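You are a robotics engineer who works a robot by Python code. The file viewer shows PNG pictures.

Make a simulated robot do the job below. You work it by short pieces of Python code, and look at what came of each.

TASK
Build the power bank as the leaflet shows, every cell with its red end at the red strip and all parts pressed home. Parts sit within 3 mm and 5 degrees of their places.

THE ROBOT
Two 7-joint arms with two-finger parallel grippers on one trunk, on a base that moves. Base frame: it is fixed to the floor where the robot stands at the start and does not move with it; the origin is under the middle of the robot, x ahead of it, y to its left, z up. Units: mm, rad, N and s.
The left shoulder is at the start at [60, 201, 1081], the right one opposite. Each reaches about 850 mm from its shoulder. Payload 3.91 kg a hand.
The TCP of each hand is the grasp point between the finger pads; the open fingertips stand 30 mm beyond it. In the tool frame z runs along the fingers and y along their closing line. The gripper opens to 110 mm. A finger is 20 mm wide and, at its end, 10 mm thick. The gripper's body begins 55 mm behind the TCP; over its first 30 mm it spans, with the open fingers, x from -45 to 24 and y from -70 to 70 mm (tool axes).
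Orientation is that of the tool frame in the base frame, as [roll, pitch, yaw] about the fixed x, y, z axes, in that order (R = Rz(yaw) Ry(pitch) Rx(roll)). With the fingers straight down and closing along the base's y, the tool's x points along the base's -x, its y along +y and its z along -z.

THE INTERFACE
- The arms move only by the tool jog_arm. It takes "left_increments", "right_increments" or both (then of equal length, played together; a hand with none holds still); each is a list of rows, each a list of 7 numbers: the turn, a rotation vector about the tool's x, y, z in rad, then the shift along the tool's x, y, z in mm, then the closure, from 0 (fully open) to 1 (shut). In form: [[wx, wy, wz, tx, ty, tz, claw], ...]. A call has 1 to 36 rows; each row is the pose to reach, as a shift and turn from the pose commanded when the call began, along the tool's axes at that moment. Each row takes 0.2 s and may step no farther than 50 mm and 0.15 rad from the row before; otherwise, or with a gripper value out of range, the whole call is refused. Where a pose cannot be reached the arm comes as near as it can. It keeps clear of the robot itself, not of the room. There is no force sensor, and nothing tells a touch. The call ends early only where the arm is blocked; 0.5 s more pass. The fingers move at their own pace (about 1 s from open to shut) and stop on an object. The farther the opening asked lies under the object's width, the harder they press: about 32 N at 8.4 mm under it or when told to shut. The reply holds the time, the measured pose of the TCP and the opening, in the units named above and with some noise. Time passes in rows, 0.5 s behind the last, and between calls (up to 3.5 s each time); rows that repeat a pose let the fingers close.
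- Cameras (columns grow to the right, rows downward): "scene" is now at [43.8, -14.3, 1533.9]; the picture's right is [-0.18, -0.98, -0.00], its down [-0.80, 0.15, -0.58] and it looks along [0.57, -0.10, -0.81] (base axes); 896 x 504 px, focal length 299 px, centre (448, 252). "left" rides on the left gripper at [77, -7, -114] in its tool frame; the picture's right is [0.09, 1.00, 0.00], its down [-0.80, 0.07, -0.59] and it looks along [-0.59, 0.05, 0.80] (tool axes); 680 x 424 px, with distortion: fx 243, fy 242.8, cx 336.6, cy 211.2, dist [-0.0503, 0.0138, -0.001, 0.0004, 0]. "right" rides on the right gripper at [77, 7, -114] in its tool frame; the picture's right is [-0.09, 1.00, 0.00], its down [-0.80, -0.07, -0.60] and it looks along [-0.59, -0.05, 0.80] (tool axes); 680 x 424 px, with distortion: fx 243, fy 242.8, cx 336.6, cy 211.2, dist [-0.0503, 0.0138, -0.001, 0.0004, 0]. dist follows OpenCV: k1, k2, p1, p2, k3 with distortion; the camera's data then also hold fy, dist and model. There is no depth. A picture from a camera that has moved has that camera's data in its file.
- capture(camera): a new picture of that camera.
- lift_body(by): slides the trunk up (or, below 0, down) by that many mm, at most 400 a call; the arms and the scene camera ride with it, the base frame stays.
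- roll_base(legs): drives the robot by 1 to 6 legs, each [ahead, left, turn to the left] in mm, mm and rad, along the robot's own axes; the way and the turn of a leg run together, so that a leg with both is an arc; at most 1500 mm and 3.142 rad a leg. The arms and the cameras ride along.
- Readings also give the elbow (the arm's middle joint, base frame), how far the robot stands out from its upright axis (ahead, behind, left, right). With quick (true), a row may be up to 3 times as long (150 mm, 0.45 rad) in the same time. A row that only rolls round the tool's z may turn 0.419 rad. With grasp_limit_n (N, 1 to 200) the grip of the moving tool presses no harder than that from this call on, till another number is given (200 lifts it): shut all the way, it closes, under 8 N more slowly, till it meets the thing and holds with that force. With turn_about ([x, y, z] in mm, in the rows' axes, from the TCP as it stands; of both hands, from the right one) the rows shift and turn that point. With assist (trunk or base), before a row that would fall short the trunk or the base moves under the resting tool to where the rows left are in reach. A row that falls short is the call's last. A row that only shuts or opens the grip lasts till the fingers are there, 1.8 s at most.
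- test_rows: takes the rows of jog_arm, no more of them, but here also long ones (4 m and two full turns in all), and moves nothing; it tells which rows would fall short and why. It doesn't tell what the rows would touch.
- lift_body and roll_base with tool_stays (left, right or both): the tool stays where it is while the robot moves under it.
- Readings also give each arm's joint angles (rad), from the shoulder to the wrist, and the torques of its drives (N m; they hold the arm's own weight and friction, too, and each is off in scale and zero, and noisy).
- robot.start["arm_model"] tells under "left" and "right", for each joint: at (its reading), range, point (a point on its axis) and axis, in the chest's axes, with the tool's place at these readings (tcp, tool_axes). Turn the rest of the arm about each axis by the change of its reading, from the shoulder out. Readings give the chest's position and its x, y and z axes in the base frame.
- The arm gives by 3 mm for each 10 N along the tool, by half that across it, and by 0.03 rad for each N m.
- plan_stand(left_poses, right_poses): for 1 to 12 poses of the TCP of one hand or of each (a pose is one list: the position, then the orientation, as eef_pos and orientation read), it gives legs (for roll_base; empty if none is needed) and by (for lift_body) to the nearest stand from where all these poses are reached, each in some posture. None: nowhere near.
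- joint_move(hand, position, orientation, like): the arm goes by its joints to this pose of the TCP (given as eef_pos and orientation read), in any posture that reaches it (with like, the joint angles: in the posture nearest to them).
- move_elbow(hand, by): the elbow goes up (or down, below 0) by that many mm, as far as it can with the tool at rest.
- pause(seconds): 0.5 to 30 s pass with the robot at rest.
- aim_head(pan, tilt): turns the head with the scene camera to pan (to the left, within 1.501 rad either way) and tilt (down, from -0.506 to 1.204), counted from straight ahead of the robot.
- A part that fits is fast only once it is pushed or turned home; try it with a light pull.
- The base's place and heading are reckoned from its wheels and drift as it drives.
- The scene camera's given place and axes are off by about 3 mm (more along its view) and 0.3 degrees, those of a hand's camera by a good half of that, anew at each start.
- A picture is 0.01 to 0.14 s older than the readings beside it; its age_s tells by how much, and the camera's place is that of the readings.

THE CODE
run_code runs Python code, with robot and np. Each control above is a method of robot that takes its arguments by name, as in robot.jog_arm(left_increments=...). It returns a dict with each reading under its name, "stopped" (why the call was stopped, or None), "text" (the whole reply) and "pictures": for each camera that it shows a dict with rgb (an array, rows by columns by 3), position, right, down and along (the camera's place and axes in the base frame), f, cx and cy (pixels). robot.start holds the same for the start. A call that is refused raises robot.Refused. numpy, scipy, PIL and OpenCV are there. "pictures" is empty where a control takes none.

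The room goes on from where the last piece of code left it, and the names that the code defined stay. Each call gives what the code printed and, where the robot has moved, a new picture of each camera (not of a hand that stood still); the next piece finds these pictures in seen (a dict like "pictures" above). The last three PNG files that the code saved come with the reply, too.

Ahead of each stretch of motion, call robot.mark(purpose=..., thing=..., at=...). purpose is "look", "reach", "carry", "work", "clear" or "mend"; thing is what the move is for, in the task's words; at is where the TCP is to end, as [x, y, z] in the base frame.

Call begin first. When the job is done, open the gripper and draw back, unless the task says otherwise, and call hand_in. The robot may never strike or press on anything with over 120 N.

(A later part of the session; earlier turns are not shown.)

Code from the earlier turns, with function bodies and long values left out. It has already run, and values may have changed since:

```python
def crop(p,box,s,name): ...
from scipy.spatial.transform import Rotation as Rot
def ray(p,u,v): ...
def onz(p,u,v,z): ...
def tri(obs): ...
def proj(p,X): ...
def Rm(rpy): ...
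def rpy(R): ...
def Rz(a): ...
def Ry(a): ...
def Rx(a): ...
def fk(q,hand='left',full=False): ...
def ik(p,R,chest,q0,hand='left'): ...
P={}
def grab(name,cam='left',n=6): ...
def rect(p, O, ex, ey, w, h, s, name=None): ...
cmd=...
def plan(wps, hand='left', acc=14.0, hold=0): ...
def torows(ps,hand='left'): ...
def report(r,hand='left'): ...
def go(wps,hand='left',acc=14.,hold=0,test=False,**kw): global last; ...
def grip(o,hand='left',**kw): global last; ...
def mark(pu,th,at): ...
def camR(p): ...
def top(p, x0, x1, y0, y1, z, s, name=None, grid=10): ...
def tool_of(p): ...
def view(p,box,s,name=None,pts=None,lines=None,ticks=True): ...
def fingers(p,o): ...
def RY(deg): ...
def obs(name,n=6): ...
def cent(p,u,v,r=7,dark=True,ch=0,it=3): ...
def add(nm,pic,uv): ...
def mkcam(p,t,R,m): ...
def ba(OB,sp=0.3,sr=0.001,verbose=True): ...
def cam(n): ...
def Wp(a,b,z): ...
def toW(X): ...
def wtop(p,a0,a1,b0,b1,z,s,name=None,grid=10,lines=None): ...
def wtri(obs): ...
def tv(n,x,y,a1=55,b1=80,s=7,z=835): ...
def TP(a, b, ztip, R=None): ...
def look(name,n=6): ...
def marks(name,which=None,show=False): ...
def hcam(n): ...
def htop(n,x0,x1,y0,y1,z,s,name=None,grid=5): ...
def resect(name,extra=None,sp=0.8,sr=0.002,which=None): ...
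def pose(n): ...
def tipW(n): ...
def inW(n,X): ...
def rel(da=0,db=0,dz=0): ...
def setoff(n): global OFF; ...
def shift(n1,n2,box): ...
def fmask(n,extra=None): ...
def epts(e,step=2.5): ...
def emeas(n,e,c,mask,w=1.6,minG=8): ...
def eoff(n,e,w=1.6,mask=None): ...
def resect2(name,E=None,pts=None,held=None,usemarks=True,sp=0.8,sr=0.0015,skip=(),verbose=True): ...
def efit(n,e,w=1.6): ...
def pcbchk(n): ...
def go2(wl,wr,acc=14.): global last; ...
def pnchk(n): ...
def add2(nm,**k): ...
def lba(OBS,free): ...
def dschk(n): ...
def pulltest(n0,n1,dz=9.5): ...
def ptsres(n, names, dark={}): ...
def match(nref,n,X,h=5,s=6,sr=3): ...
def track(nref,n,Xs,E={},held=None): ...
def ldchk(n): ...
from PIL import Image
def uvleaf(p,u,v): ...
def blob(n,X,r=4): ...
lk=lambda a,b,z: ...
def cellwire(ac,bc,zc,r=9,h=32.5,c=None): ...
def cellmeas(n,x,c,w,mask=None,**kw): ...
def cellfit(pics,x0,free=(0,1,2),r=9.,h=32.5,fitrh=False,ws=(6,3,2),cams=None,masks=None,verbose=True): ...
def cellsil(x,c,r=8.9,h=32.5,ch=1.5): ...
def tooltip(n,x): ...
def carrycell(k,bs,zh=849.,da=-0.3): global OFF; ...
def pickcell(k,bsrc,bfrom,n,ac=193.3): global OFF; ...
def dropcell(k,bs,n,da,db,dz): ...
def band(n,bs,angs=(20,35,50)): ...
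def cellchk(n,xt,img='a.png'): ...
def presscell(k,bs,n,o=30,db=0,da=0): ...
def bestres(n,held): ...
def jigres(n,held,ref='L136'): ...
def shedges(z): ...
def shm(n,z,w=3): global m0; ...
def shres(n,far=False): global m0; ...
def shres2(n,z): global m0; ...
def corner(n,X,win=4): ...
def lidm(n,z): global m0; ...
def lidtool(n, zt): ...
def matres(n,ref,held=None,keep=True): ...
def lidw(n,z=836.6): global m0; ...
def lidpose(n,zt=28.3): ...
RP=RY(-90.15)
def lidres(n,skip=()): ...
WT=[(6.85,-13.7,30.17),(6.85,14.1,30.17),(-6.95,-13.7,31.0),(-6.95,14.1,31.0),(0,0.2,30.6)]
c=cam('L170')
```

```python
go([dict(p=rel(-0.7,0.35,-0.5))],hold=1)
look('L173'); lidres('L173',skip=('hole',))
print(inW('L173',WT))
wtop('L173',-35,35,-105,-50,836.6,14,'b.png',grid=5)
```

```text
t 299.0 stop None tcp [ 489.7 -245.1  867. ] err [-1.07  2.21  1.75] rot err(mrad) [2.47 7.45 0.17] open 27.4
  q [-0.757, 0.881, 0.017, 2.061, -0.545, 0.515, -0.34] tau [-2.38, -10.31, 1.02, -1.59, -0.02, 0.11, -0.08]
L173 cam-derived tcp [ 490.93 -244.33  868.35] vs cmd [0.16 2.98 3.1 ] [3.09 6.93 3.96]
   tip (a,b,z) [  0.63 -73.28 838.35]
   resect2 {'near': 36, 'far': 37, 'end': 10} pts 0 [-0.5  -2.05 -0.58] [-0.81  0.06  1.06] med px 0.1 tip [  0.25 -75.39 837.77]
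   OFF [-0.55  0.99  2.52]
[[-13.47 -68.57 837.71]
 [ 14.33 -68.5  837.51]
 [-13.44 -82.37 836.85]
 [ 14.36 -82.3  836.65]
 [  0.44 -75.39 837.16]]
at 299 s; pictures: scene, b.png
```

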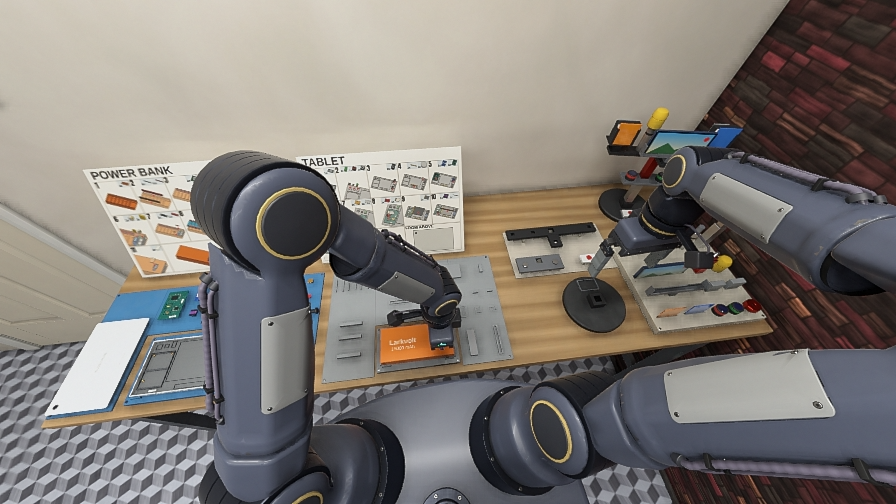

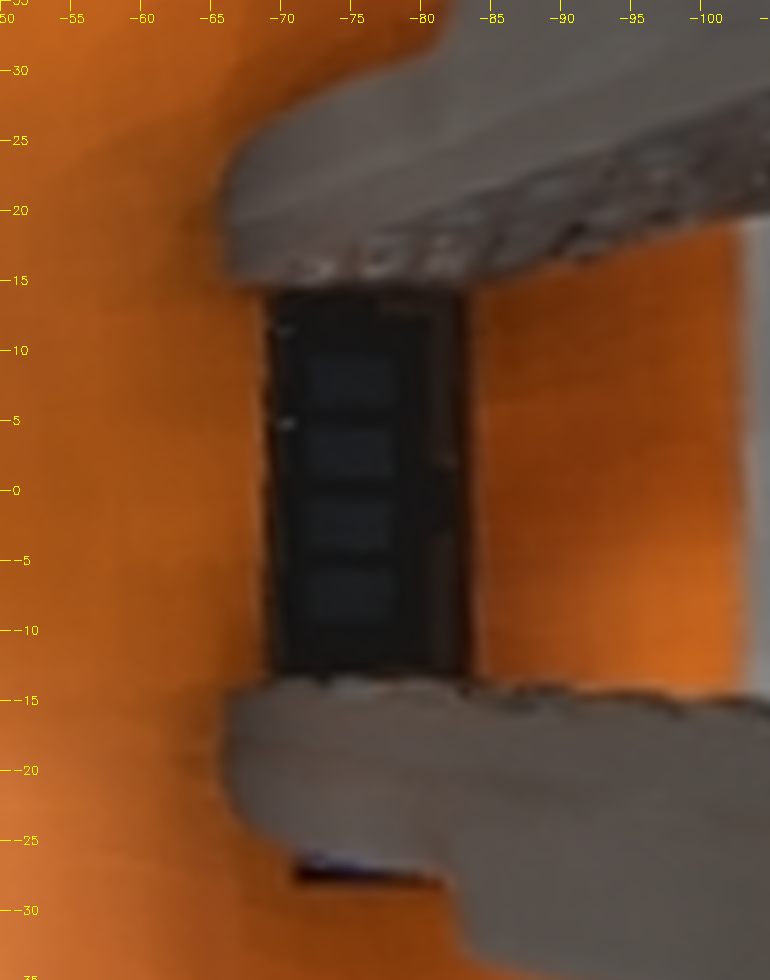

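```python
go([dict(p=rel(-0.45,-0.45,0.0))],hold=1)
look('L174'); lidres('L174',skip=('hole',))
print(inW('L174',WT))
wtop('L174',-35,35,-105,-50,836.6,14,'b.png',grid=5)
```

```text
t 299.6 stop None tcp [ 489.2 -245.3  866.9] err [-1.1   2.43  1.65] rot err(mrad) [2.46 7.46 2.17] open 27.4
  q [-0.759, 0.883, 0.016, 2.061, -0.545, 0.515, -0.337] tau [-3.5, -9.52, 1.63, -1.21, 0.17, 0.04, -0.03]
L174 cam-derived tcp [ 490.79 -247.43  868.68] vs cmd [0.49 0.3  3.43] [1.32 7.68 1.87]
   tip (a,b,z) [  0.65 -76.44 838.69]
   resect2 {'near': 37, 'far': 37, 'end': 10} pts 0 [-0.76  0.83 -0.93] [-0.12  0.09  2.44] med px 0.1 tip [ -0.16 -75.66 837.75]
   OFF [-0.5   1.17  2.49]
[[-13.87 -68.84 837.68]
 [ 13.93 -68.79 837.47]
 [-13.85 -82.64 836.84]
 [ 13.95 -82.59 836.63]
 [  0.04 -75.66 837.14]]
at 300 s; pictures: scene, b.png
```

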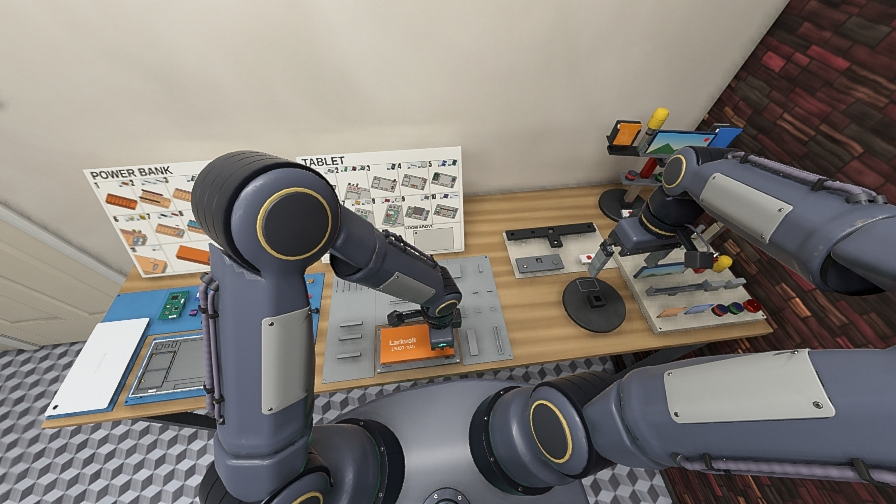

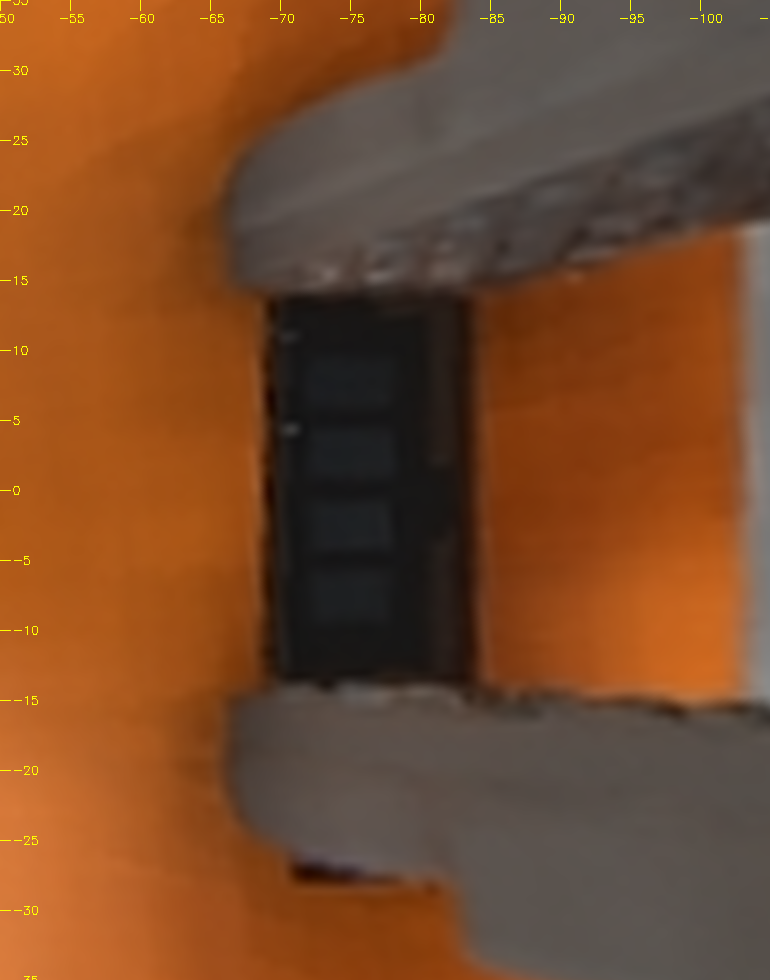

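```python
go([dict(p=rel(-0.35,-0.45,0.0))],hold=1)
look('L175'); lidres('L175',skip=('hole',))
print(inW('L175',WT))
wtop('L175',-35,35,-105,-50,836.6,14,'b.png',grid=5)
```

```text
t 300.2 stop None tcp [ 488.6 -246.3  867.1] err [-1.32  1.86  1.85] rot err(mrad) [3.4  6.4  2.17] open 27.4
  q [-0.763, 0.883, 0.016, 2.063, -0.545, 0.515, -0.335] tau [-3.5, -9.0, 1.61, -1.25, 0.14, -0.15, -0.03]
L175 cam-derived tcp [ 489.82 -246.64  867.75] vs cmd [-0.1   1.52  2.5 ] [3.05 6.55 0.68]
   tip (a,b,z) [ -0.33 -75.65 837.75]
   resect2 {'near': 36, 'far': 37, 'end': 10} pts 0 [-0.56 -0.37  0.  ] [-0.38  0.06  2.46] med px 0.1 tip [ -0.86 -76.07 837.75]
   OFF [-0.85  1.25  2.51]
[[-14.57 -69.21 837.7 ]
 [ 13.23 -69.2  837.51]
 [-14.56 -83.01 836.83]
 [ 13.24 -82.99 836.65]
 [ -0.66 -76.05 837.16]]
at 300 s; pictures: scene, b.png
```

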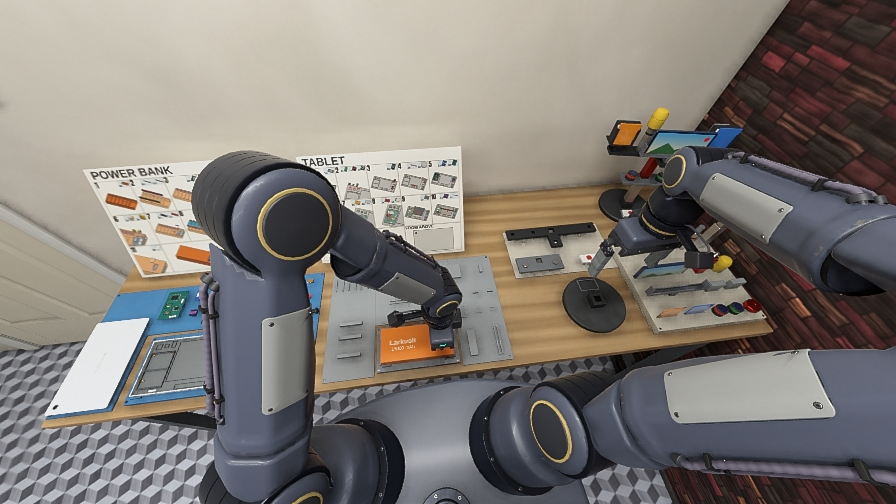

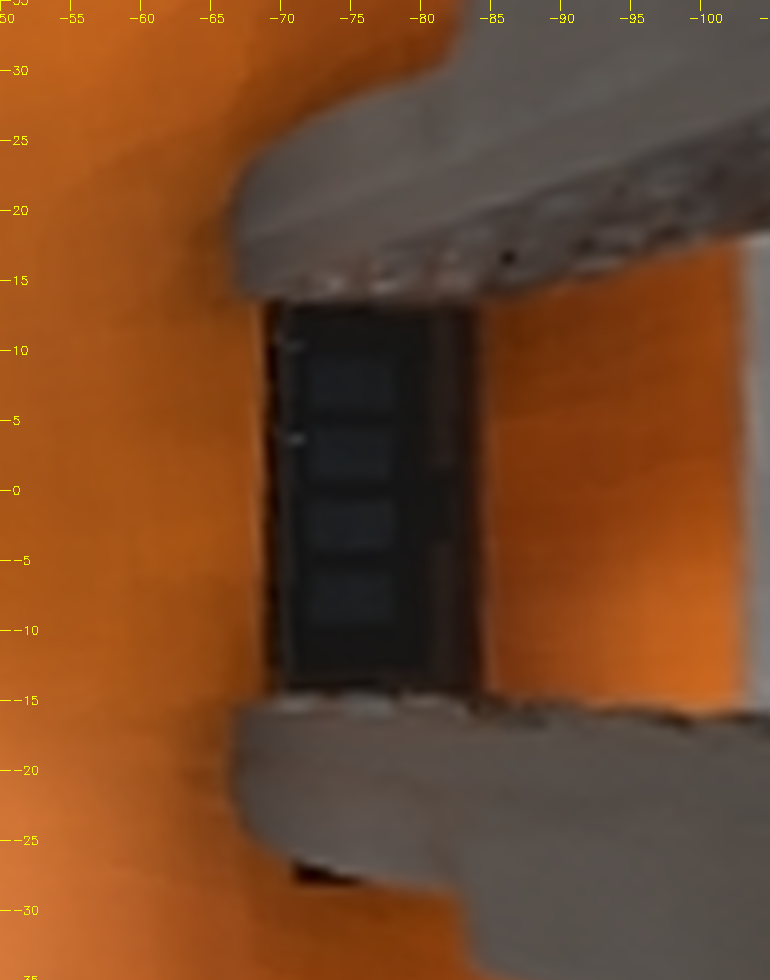

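```python
mark('clear','window',cmd['left'][0])
grip(31.5)
look('L176'); lidres('L176',skip=('hole',))
wtop('L176',-35,35,-105,-50,836.6,14,'b.png',grid=5)
```

```text
t 301.0 stop None tcp [ 489.  -245.6  868.1] err [-0.92  2.56  2.85] rot err(mrad) [3.03 0.41 0.16] open 31.2
  q [-0.771, 0.883, 0.01, 2.065, -0.548, 0.51, -0.328] tau [-2.76, -9.27, 1.47, -1.36, 0.17, -0.12, -0.06]
L176 cam-derived tcp [ 488.73 -247.03  868.63] vs cmd [-1.19  1.12  3.38] [ 4.84  0.42 -0.52]
   tip (a,b,z) [ -1.22 -76.05 838.63]
   resect2 {'near': 29, 'far': 38, 'end': 11} pts 0 [ 0.91 -0.65 -0.74] [-0.56  0.04  2.34] med px 0.11 tip [ -0.27 -76.66 837.89]
   OFF [-0.29  0.6   2.62]
at 301 s; pictures: scene, left, b.png
```

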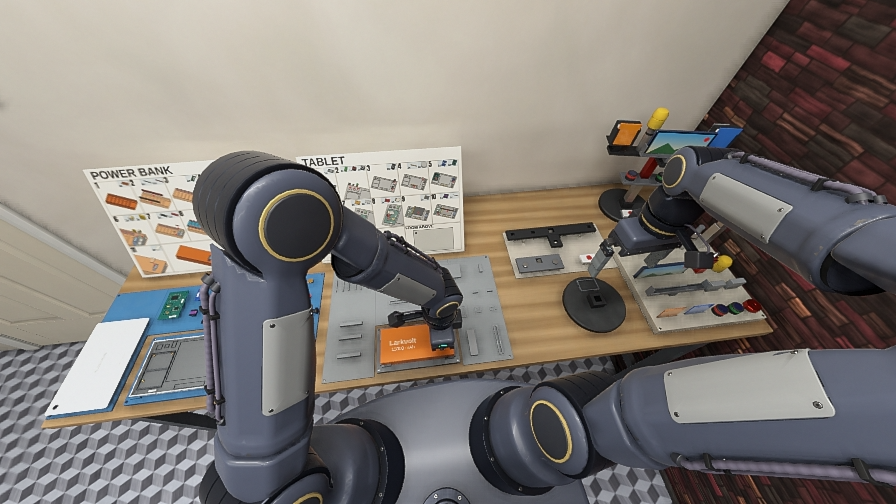

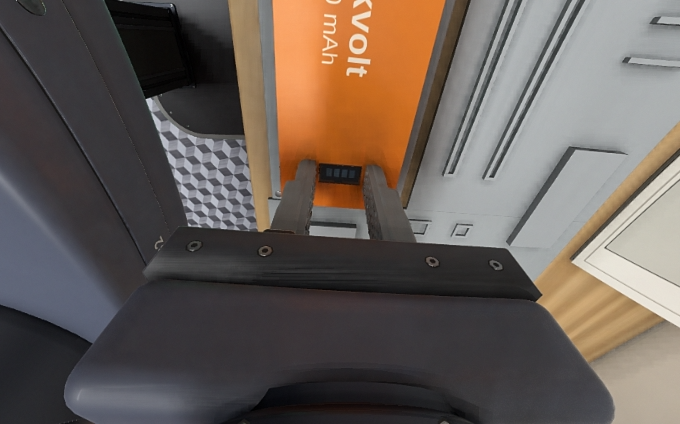

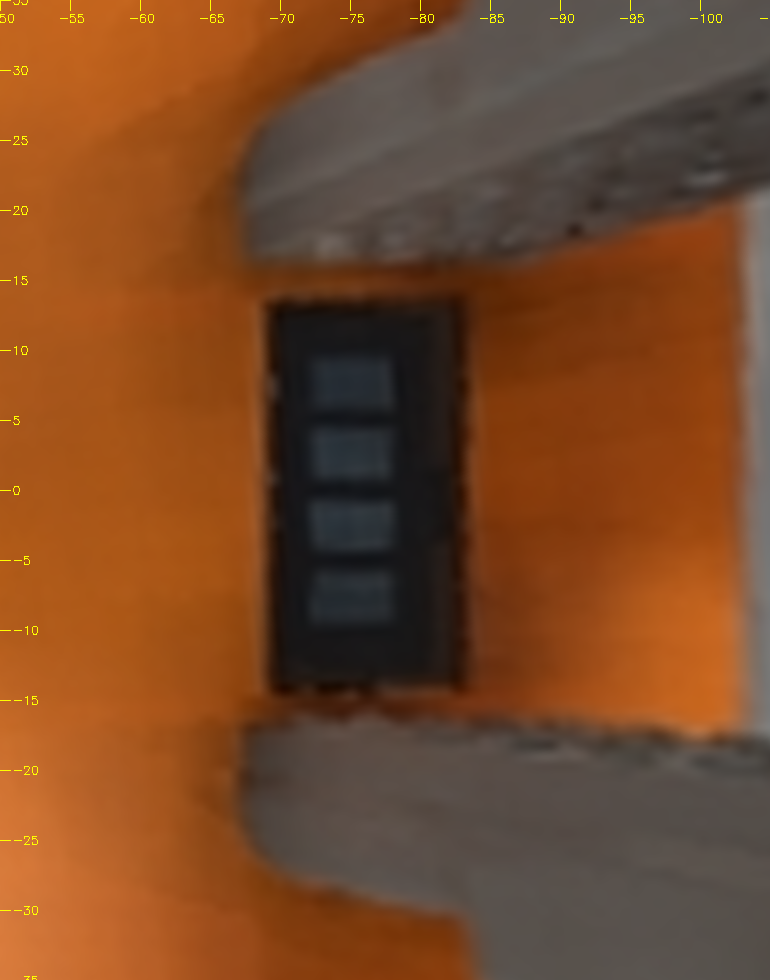

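```python
RT=RP@Rot.from_rotvec([0,np.radians(-12),0]).as_matrix()
print(RT.round(3))
OFF=np.array([-0.8,0.2,2.0])
def EP(a,b,z): return TP(a,b,z,RT)-10*RT[:,0]
tgt=EP(-0.2,-76.1,841.5)
print(tgt,cmd['left'][0])
w=[dict(p=rel(0,-0.5,8),o=31.5,b=3),dict(p=tgt+np.array([0,0,3.]),R=RT,o=0,b=2),dict(p=tgt,R=RT,o=0)]
go(w,test=True)
```

```text
[[ 0.06  1.   -0.01]
 [ 0.98 -0.06 -0.21]
 [-0.21  0.   -0.98]]
[ 490.31 -250.74  870.92] [ 489.92 -248.16  865.25]
6 rows: every row is in reach
at 301 s; pictures: scene
```

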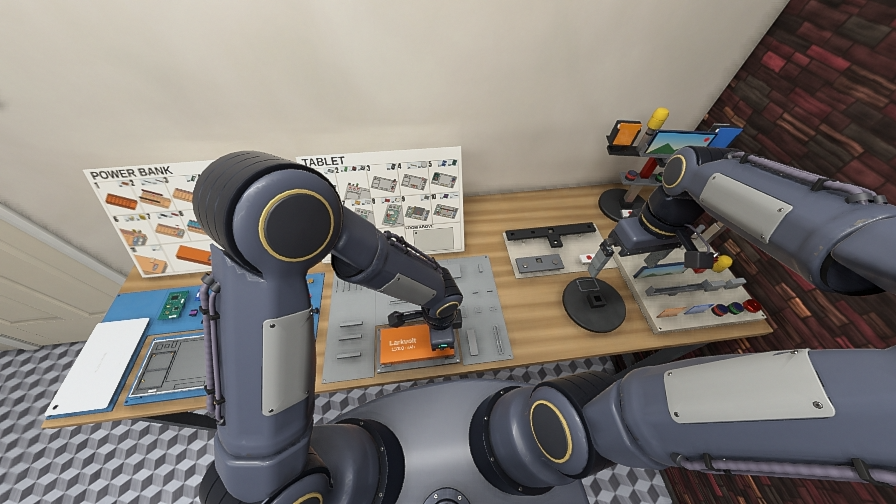

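```python
mark('reach','window',tgt)
go(w)
look('L177'); lidres('L177')
print(inW('L177',[(10,-10,30),(10,10,30),(10,0,30)]))
wtop('L177',-35,35,-105,-50,836.6,14,'b.png',grid=5)
```

```text
t 303.3 stop None tcp [ 490.8 -249.1  872.8] err [0.49 1.64 1.88] rot err(mrad) [2.71 4.34 0.21] open 22.3
  q [-0.613, 0.826, 0.079, 2.152, -0.548, 0.312, -0.422] tau [-2.73, -9.18, 1.99, -1.97, 0.05, -0.16, -0.11]
L177 cam-derived tcp [ 489.97 -250.86  871.38] vs cmd [-0.34 -0.12  0.45] [ 4.23  6.82 -0.35]
   tip (a,b,z) [  0.04 -86.06 842.01]
   resect2 {'near': 39, 'far': 38, 'end': 7, 'hole': 9} pts 0 [0.59 0.99 1.23] [ 1.25 -0.15  2.28] med px 0.11 tip [  0.59 -85.01 843.24]
   OFF [0.07 1.02 1.66]
[[ -9.42 -75.21 841.28]
 [ 10.58 -75.22 841.14]
 [  0.58 -75.22 841.21]]
at 304 s; pictures: scene, left, b.png
```

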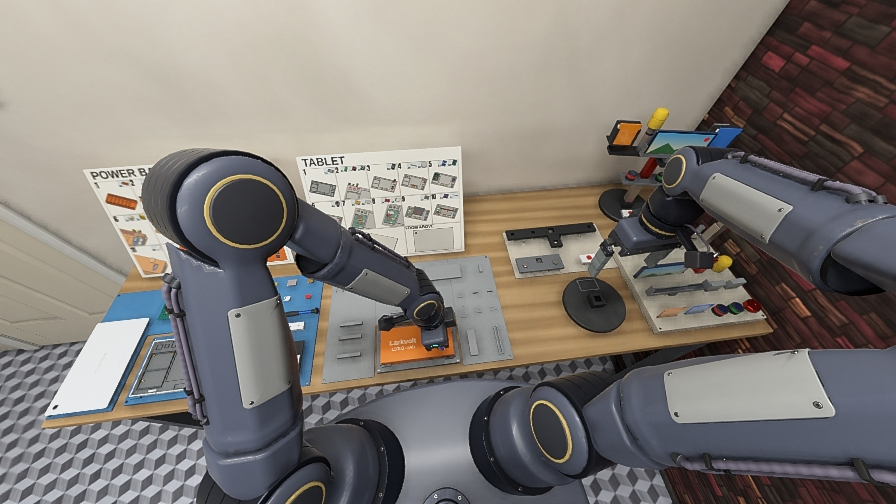

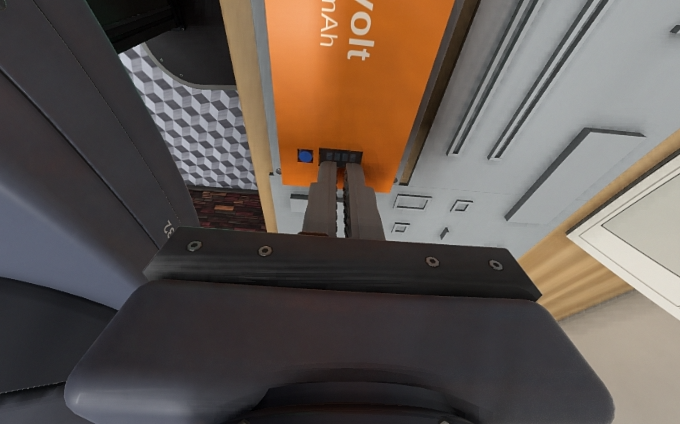

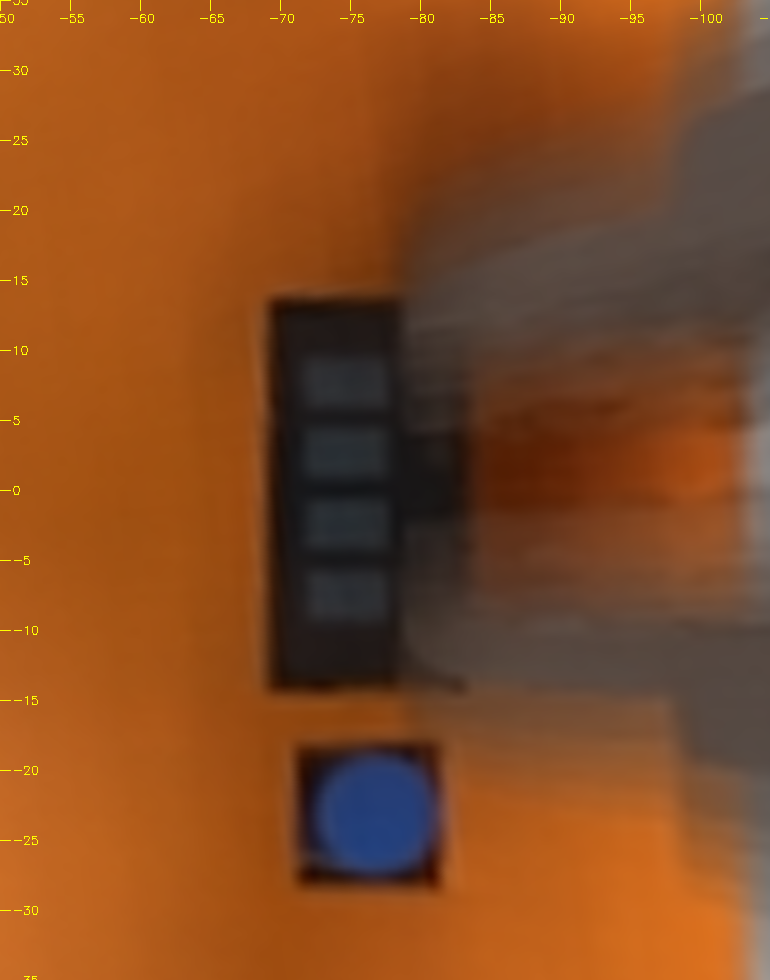

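```python
t=rel(-0.6,-0.6,-5.2)
mark('work','window',t-np.array([0,0,6.]))
look('L177b')
go([dict(p=t,v=4)],hold=1)
look('L178'); lidres('L178',skip=('hole',))
print(inW('L178',[(10,-10,30),(10,10,30),(10,0,30)]))
wtop('L178',-35,35,-105,-50,836.6,14,'b.png',grid=5)
```

```text
L177b cam-derived tcp [ 490.04 -249.41  872.33] vs cmd [-0.27  1.33  1.41] [ 4.73  2.85 -1.46]
   tip (a,b,z) [  0.13 -84.59 842.96]
t 304.9 stop None tcp [ 489.4 -249.2  868.4] err [-0.28  2.1   2.68] rot err(mrad) [ 0.6   2.5  -1.38] open 0.1
  q [-0.62, 0.836, 0.07, 2.154, -0.553, 0.297, -0.417] tau [-2.86, -9.45, 1.52, -1.75, 0.01, -0.23, -0.09]
L178 cam-derived tcp [ 489.74 -250.32  868.74] vs cmd [0.07 0.98 3.02] [3.6  3.48 0.22]
   tip (a,b,z) [ -0.11 -85.55 839.38]
   resect2 {'near': 39, 'far': 42, 'end': 7} pts 0 [ 0.3  -0.02 -0.14] [-0.45  0.02  2.12] med px 0.1 tip [  0.2  -85.57 839.24]
   OFF [0.28 1.06 2.86]
[[ -9.81 -75.77 837.22]
 [ 10.19 -75.78 837.15]
 [  0.19 -75.78 837.19]]
at 305 s; pictures: scene, left, b.png
```

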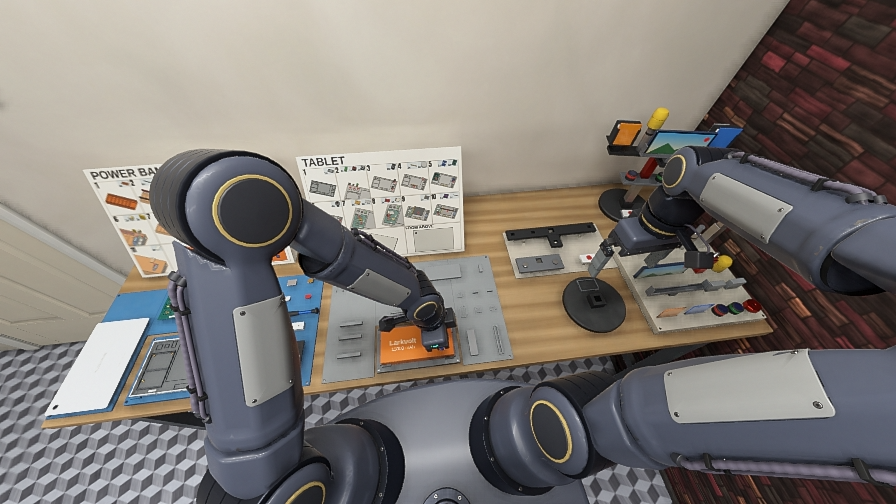

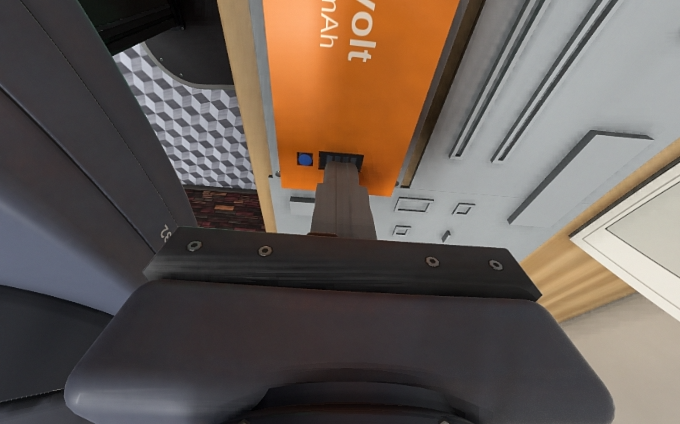

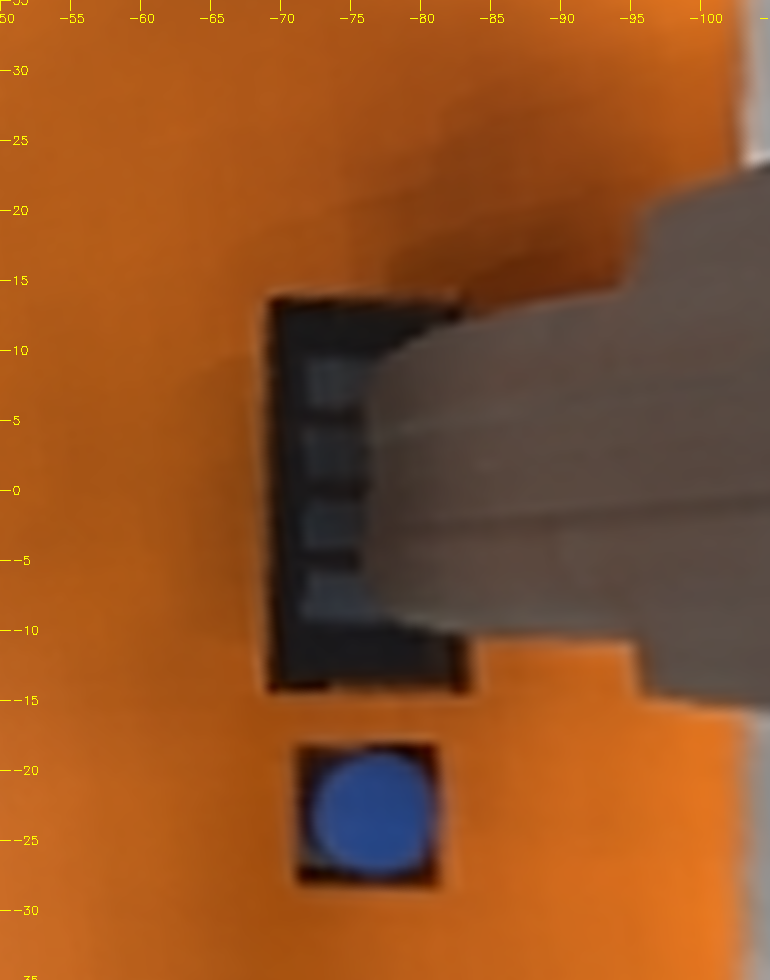

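```python
go([dict(p=rel(0,-0.6,-6.5),v=2.5)],hold=1)
look('L179'); lidres('L179',skip=('hole',))
print(inW('L179',[(10,-10,30),(10,10,30),(10,0,30)]))
wtop('L179',-35,35,-105,-50,836.6,14,'b.png',grid=5)
```

```text
t 305.8 stop None tcp [ 489.9 -251.1  868. ] err [0.26 0.8  8.78] rot err(mrad) [4.53 1.28 0.84] open 0.1
  q [-0.628, 0.841, 0.063, 2.15, -0.555, 0.293, -0.412] tau [-2.71, -4.26, 1.6, -1.01, 0.17, -0.59, -0.06]
L179 cam-derived tcp [ 489.93 -250.6   867.81] vs cmd [0.29 1.3  8.59] [ 6.95  0.72 -1.56]
   tip (a,b,z) [  0.16 -85.72 838.43]
   resect2 {'near': 39, 'far': 42, 'end': 7} pts 0 [0.08 0.02 0.18] [-0.51  0.39  3.18] med px 0.1 tip [  0.24 -85.71 838.61]
   OFF [0.35 1.5  8.72]
[[ -9.75 -75.92 836.6 ]
 [ 10.25 -75.94 836.57]
 [  0.25 -75.93 836.58]]
at 306 s; pictures: scene, b.png
```

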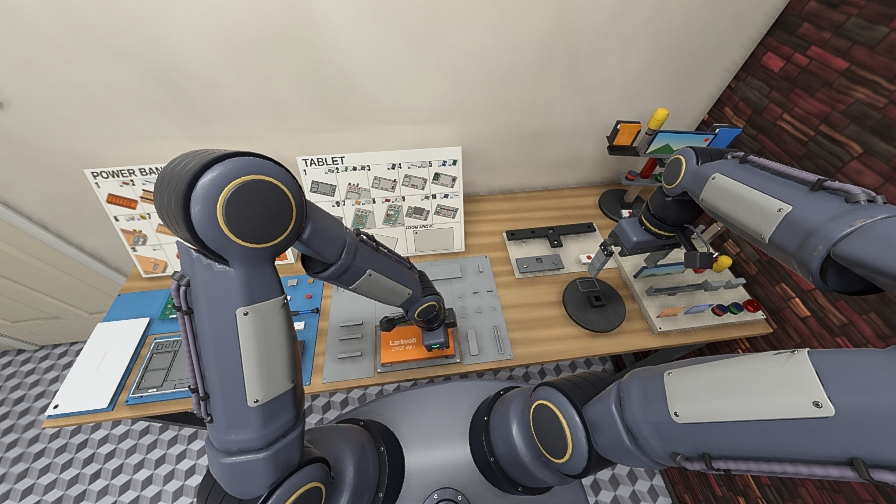

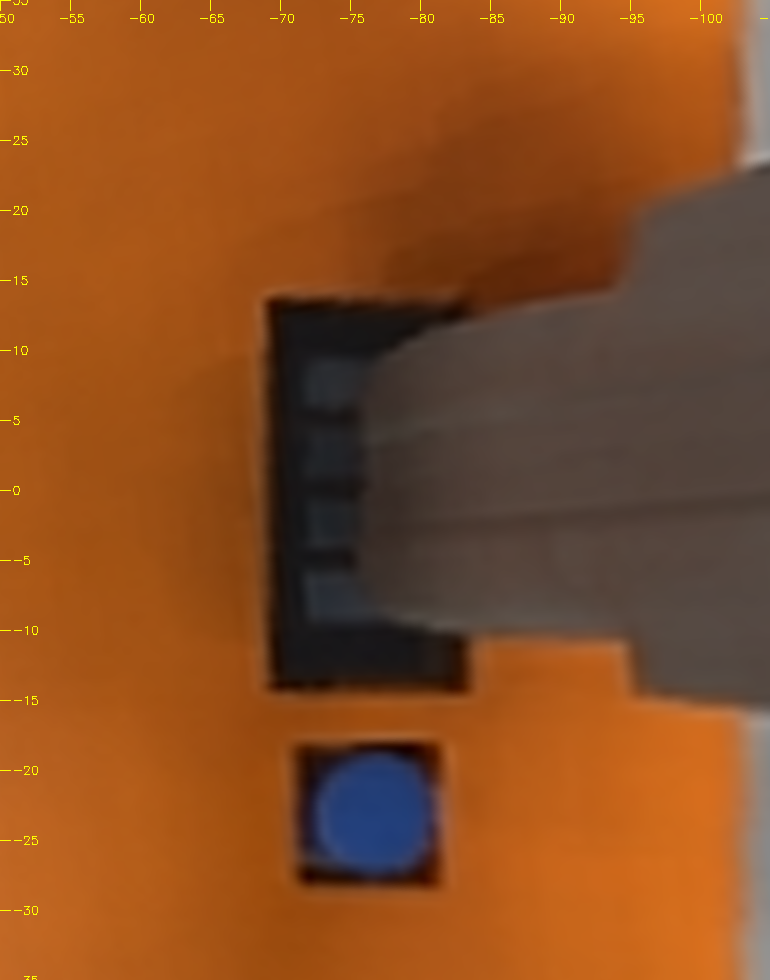

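```python
go([dict(p=rel(0,-0.15,-1.8),v=2.5)],hold=1)
look('L180'); lidres('L180',skip=('hole',))
print(inW('L180',[(10,-10,30),(10,10,30),(10,0,30)]))
wtop('L180',-35,35,-105,-50,836.6,14,'b.png',grid=5)
```

```text
t 306.3 stop None tcp [ 489.9 -251.   868. ] err [ 0.27  1.05 10.58] rot err(mrad) [4.53 1.28 0.84] open 0.1
  q [-0.627, 0.841, 0.063, 2.15, -0.557, 0.293, -0.412] tau [-1.38, -3.31, 0.36, 0.05, 0.0, -0.23, -0.1]
L180 cam-derived tcp [ 489.92 -250.57  867.68] vs cmd [ 0.29  1.48 10.26] [ 6.24  0.29 -2.08]
   tip (a,b,z) [  0.16 -85.7  838.3 ]
   resect2 {'near': 39, 'far': 42, 'end': 7} pts 0 [0.07 0.01 0.29] [-0.51  0.35  3.09] med px 0.11 tip [  0.24 -85.71 838.6 ]
   OFF [ 0.35  1.66 10.53]
[[ -9.75 -75.89 836.59]
 [ 10.25 -75.92 836.57]
 [  0.25 -75.91 836.58]]
at 306 s; pictures: scene, b.png
```

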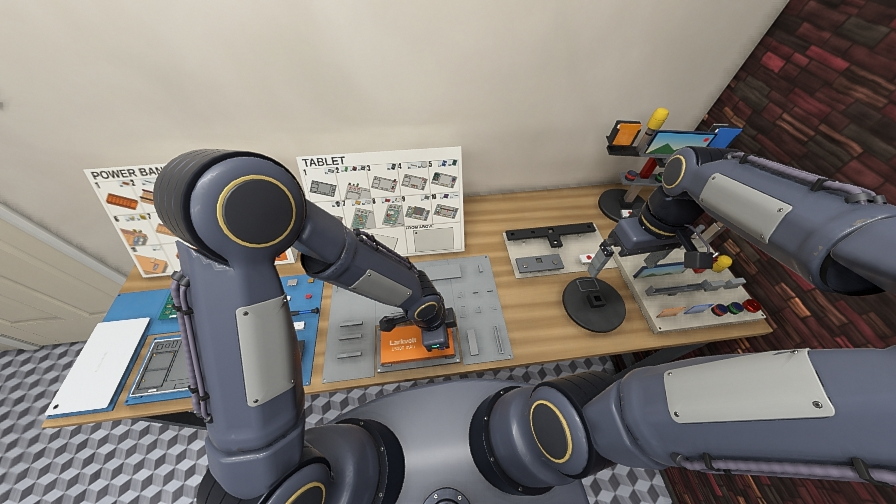

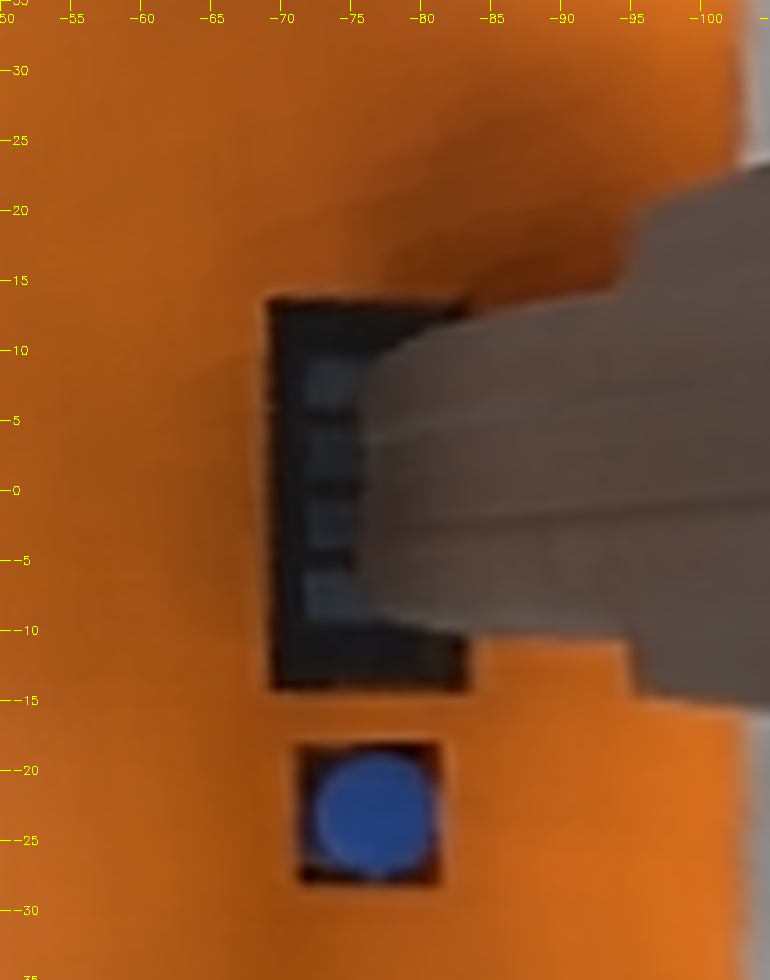

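```python
OFF=np.array([-0.5,0.3,1.7])
end=TP(10,-60,960,RP)
w=[dict(p=rel(0,1.0,22),o=0,b=8),dict(p=end,R=RP,o=110)]
go(w,test=True)
mark('clear','window',end)
go(w,hold=1,grasp_limit_n=200)
look('L181')
c=cam('L181')
Image.fromarray(c['rgb']).resize((1360,848),Image.LANCZOS).save('a.png')
```

```text
7 rows: every row is in reach
t 308.2 stop None tcp [ 499.1 -230.3  990.5] err [-2.27  1.53  2.2 ] rot err(mrad) [0.04 0.59 1.16] open 109.8
  q [-0.656, 0.55, 0.194, 2.014, -0.429, 0.901, -0.471] tau [-2.7, -7.21, 1.55, -3.73, -0.09, -0.08, -0.02]
L181 cam-derived tcp [ 498.86 -230.21  990.71] vs cmd [-2.51  1.62  2.41] [-0.23  1.32 -0.15]
   tip (a,b,z) [  7.88 -58.81 960.71]
at 308 s; pictures: scene, left, a.png
```

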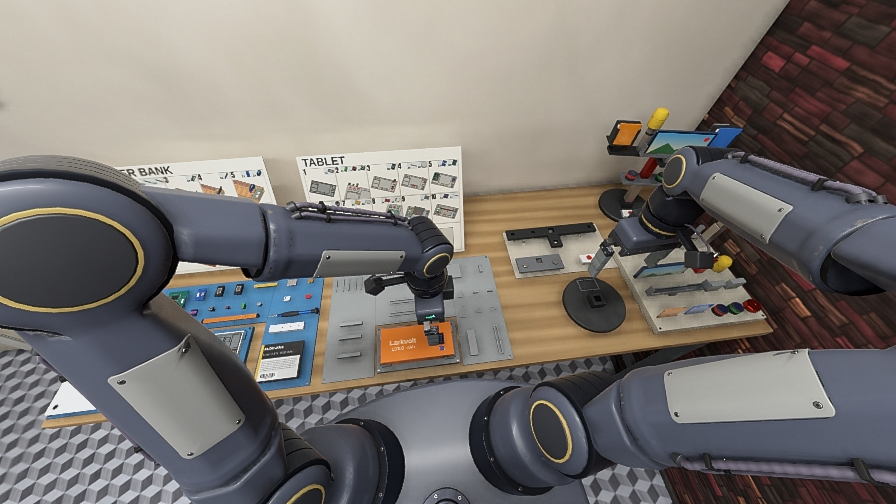

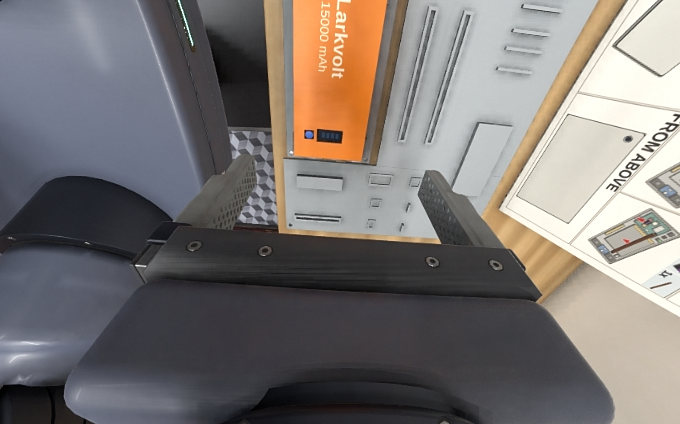

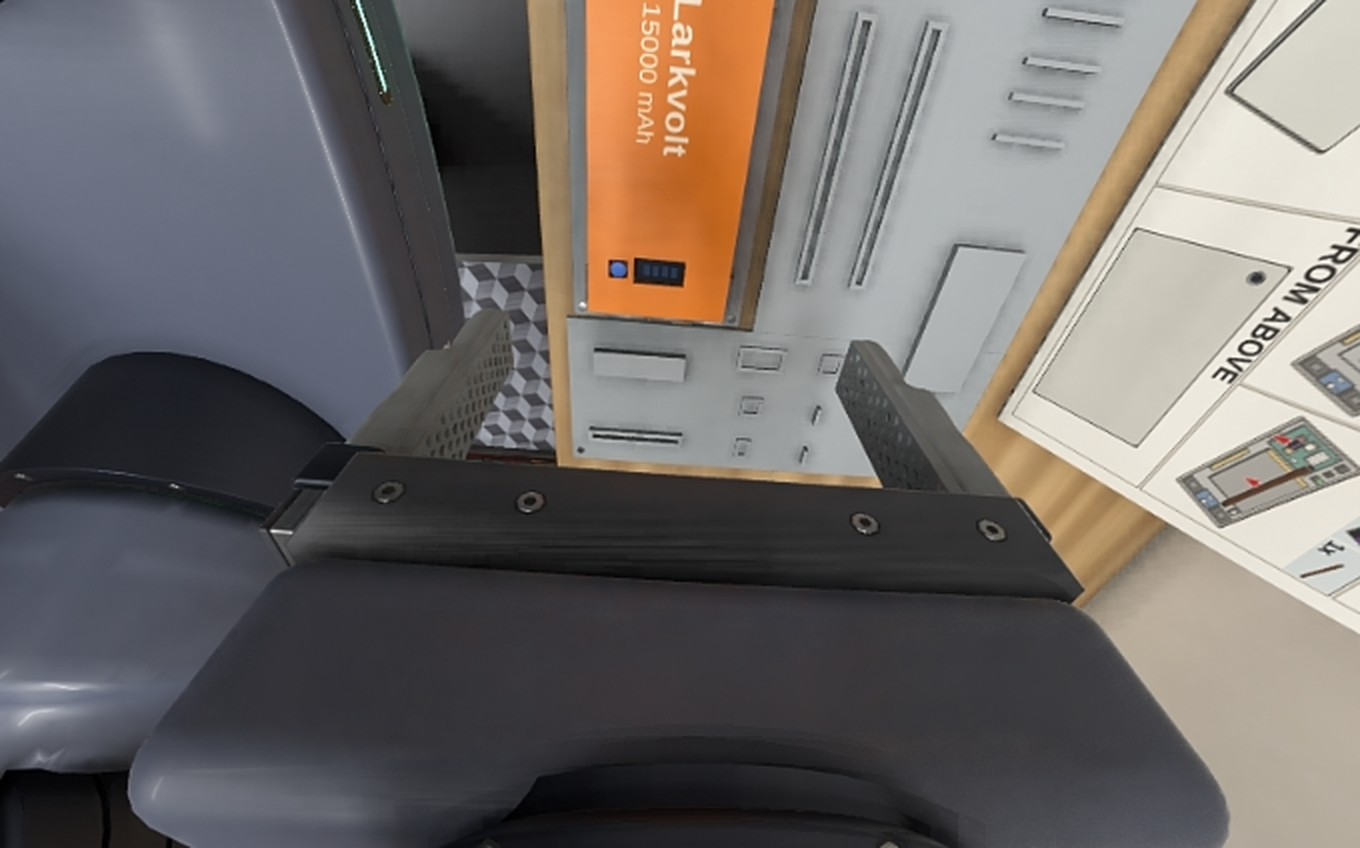

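```python
import os,glob
print([k for k in P.keys()][:40])
print(sorted(glob.glob('*.png'))[:80])
wtop('L181',-60,60,-125,45,836.6,6,'b.png',grid=10)
r=robot.capture(camera='scene')
im=r['pictures']['scene']['rgb']
Image.fromarray(im[240:400,300:540]).resize((1200,800),Image.LANCZOS).save('a.png')
```

```text
['L1', 'S1', 'R1', 'L2', 'S2', 'L3', 'L4', 'L5', 'L6', 'L7', 'L8', 'L9', 'L10', 'L11', 'L12', 'L13', 'L14', 'L15', 'L16', 'L17', 'L18', 'L19', 'L20', 'L21', 'L22', 'L23', 'L24', 'L25', 'L26', 'L27', 'L28', 'L29', 'L30', 'L31', 'L32', 'L33', 'L34', 'L35', 'L36', 'L37']
['L2.png', 'L3.png', 'a.png', 'b.png', 'c.png', 'cur.png']
at 308 s; pictures: b.png, a.png
```

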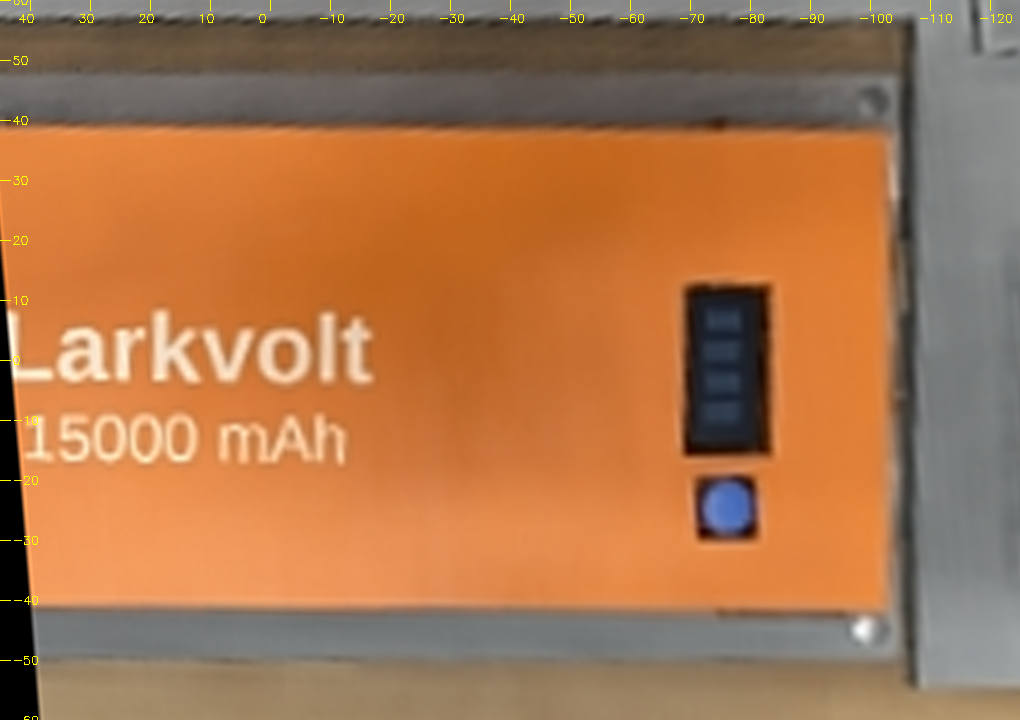

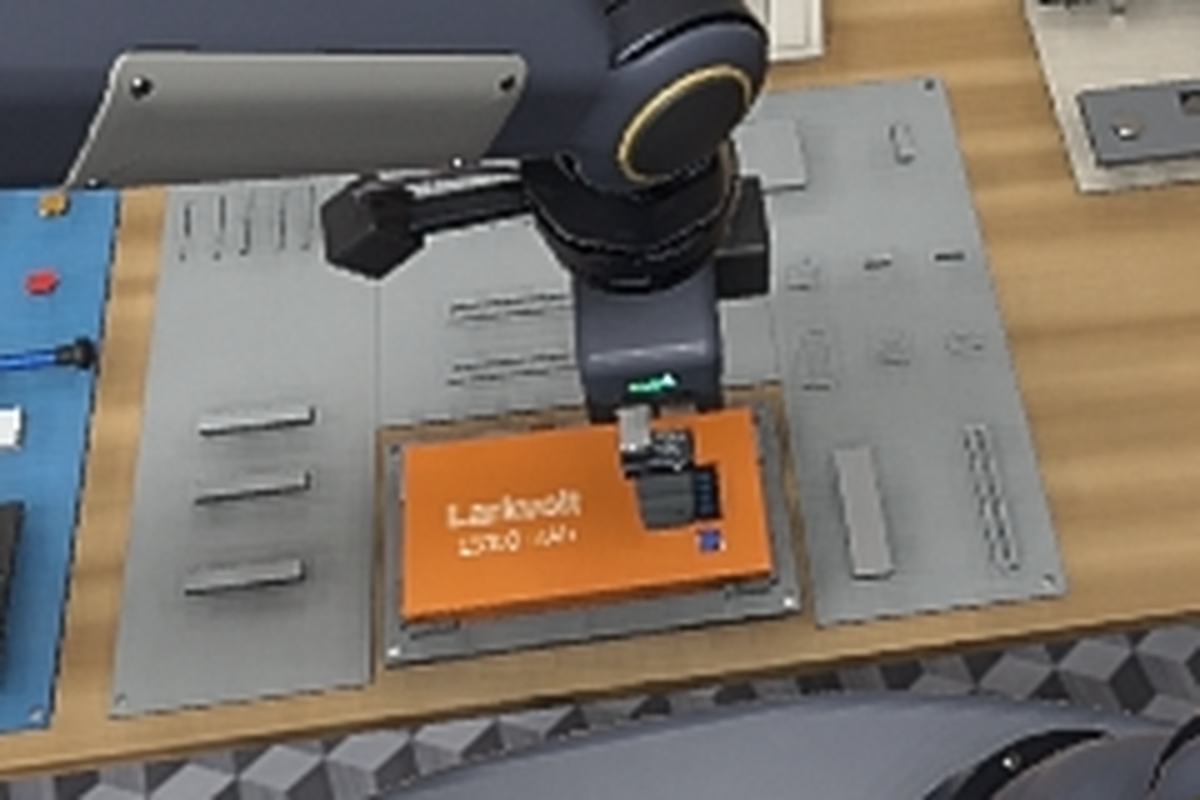

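Request:
hand_in()

```text
Handed in.
```

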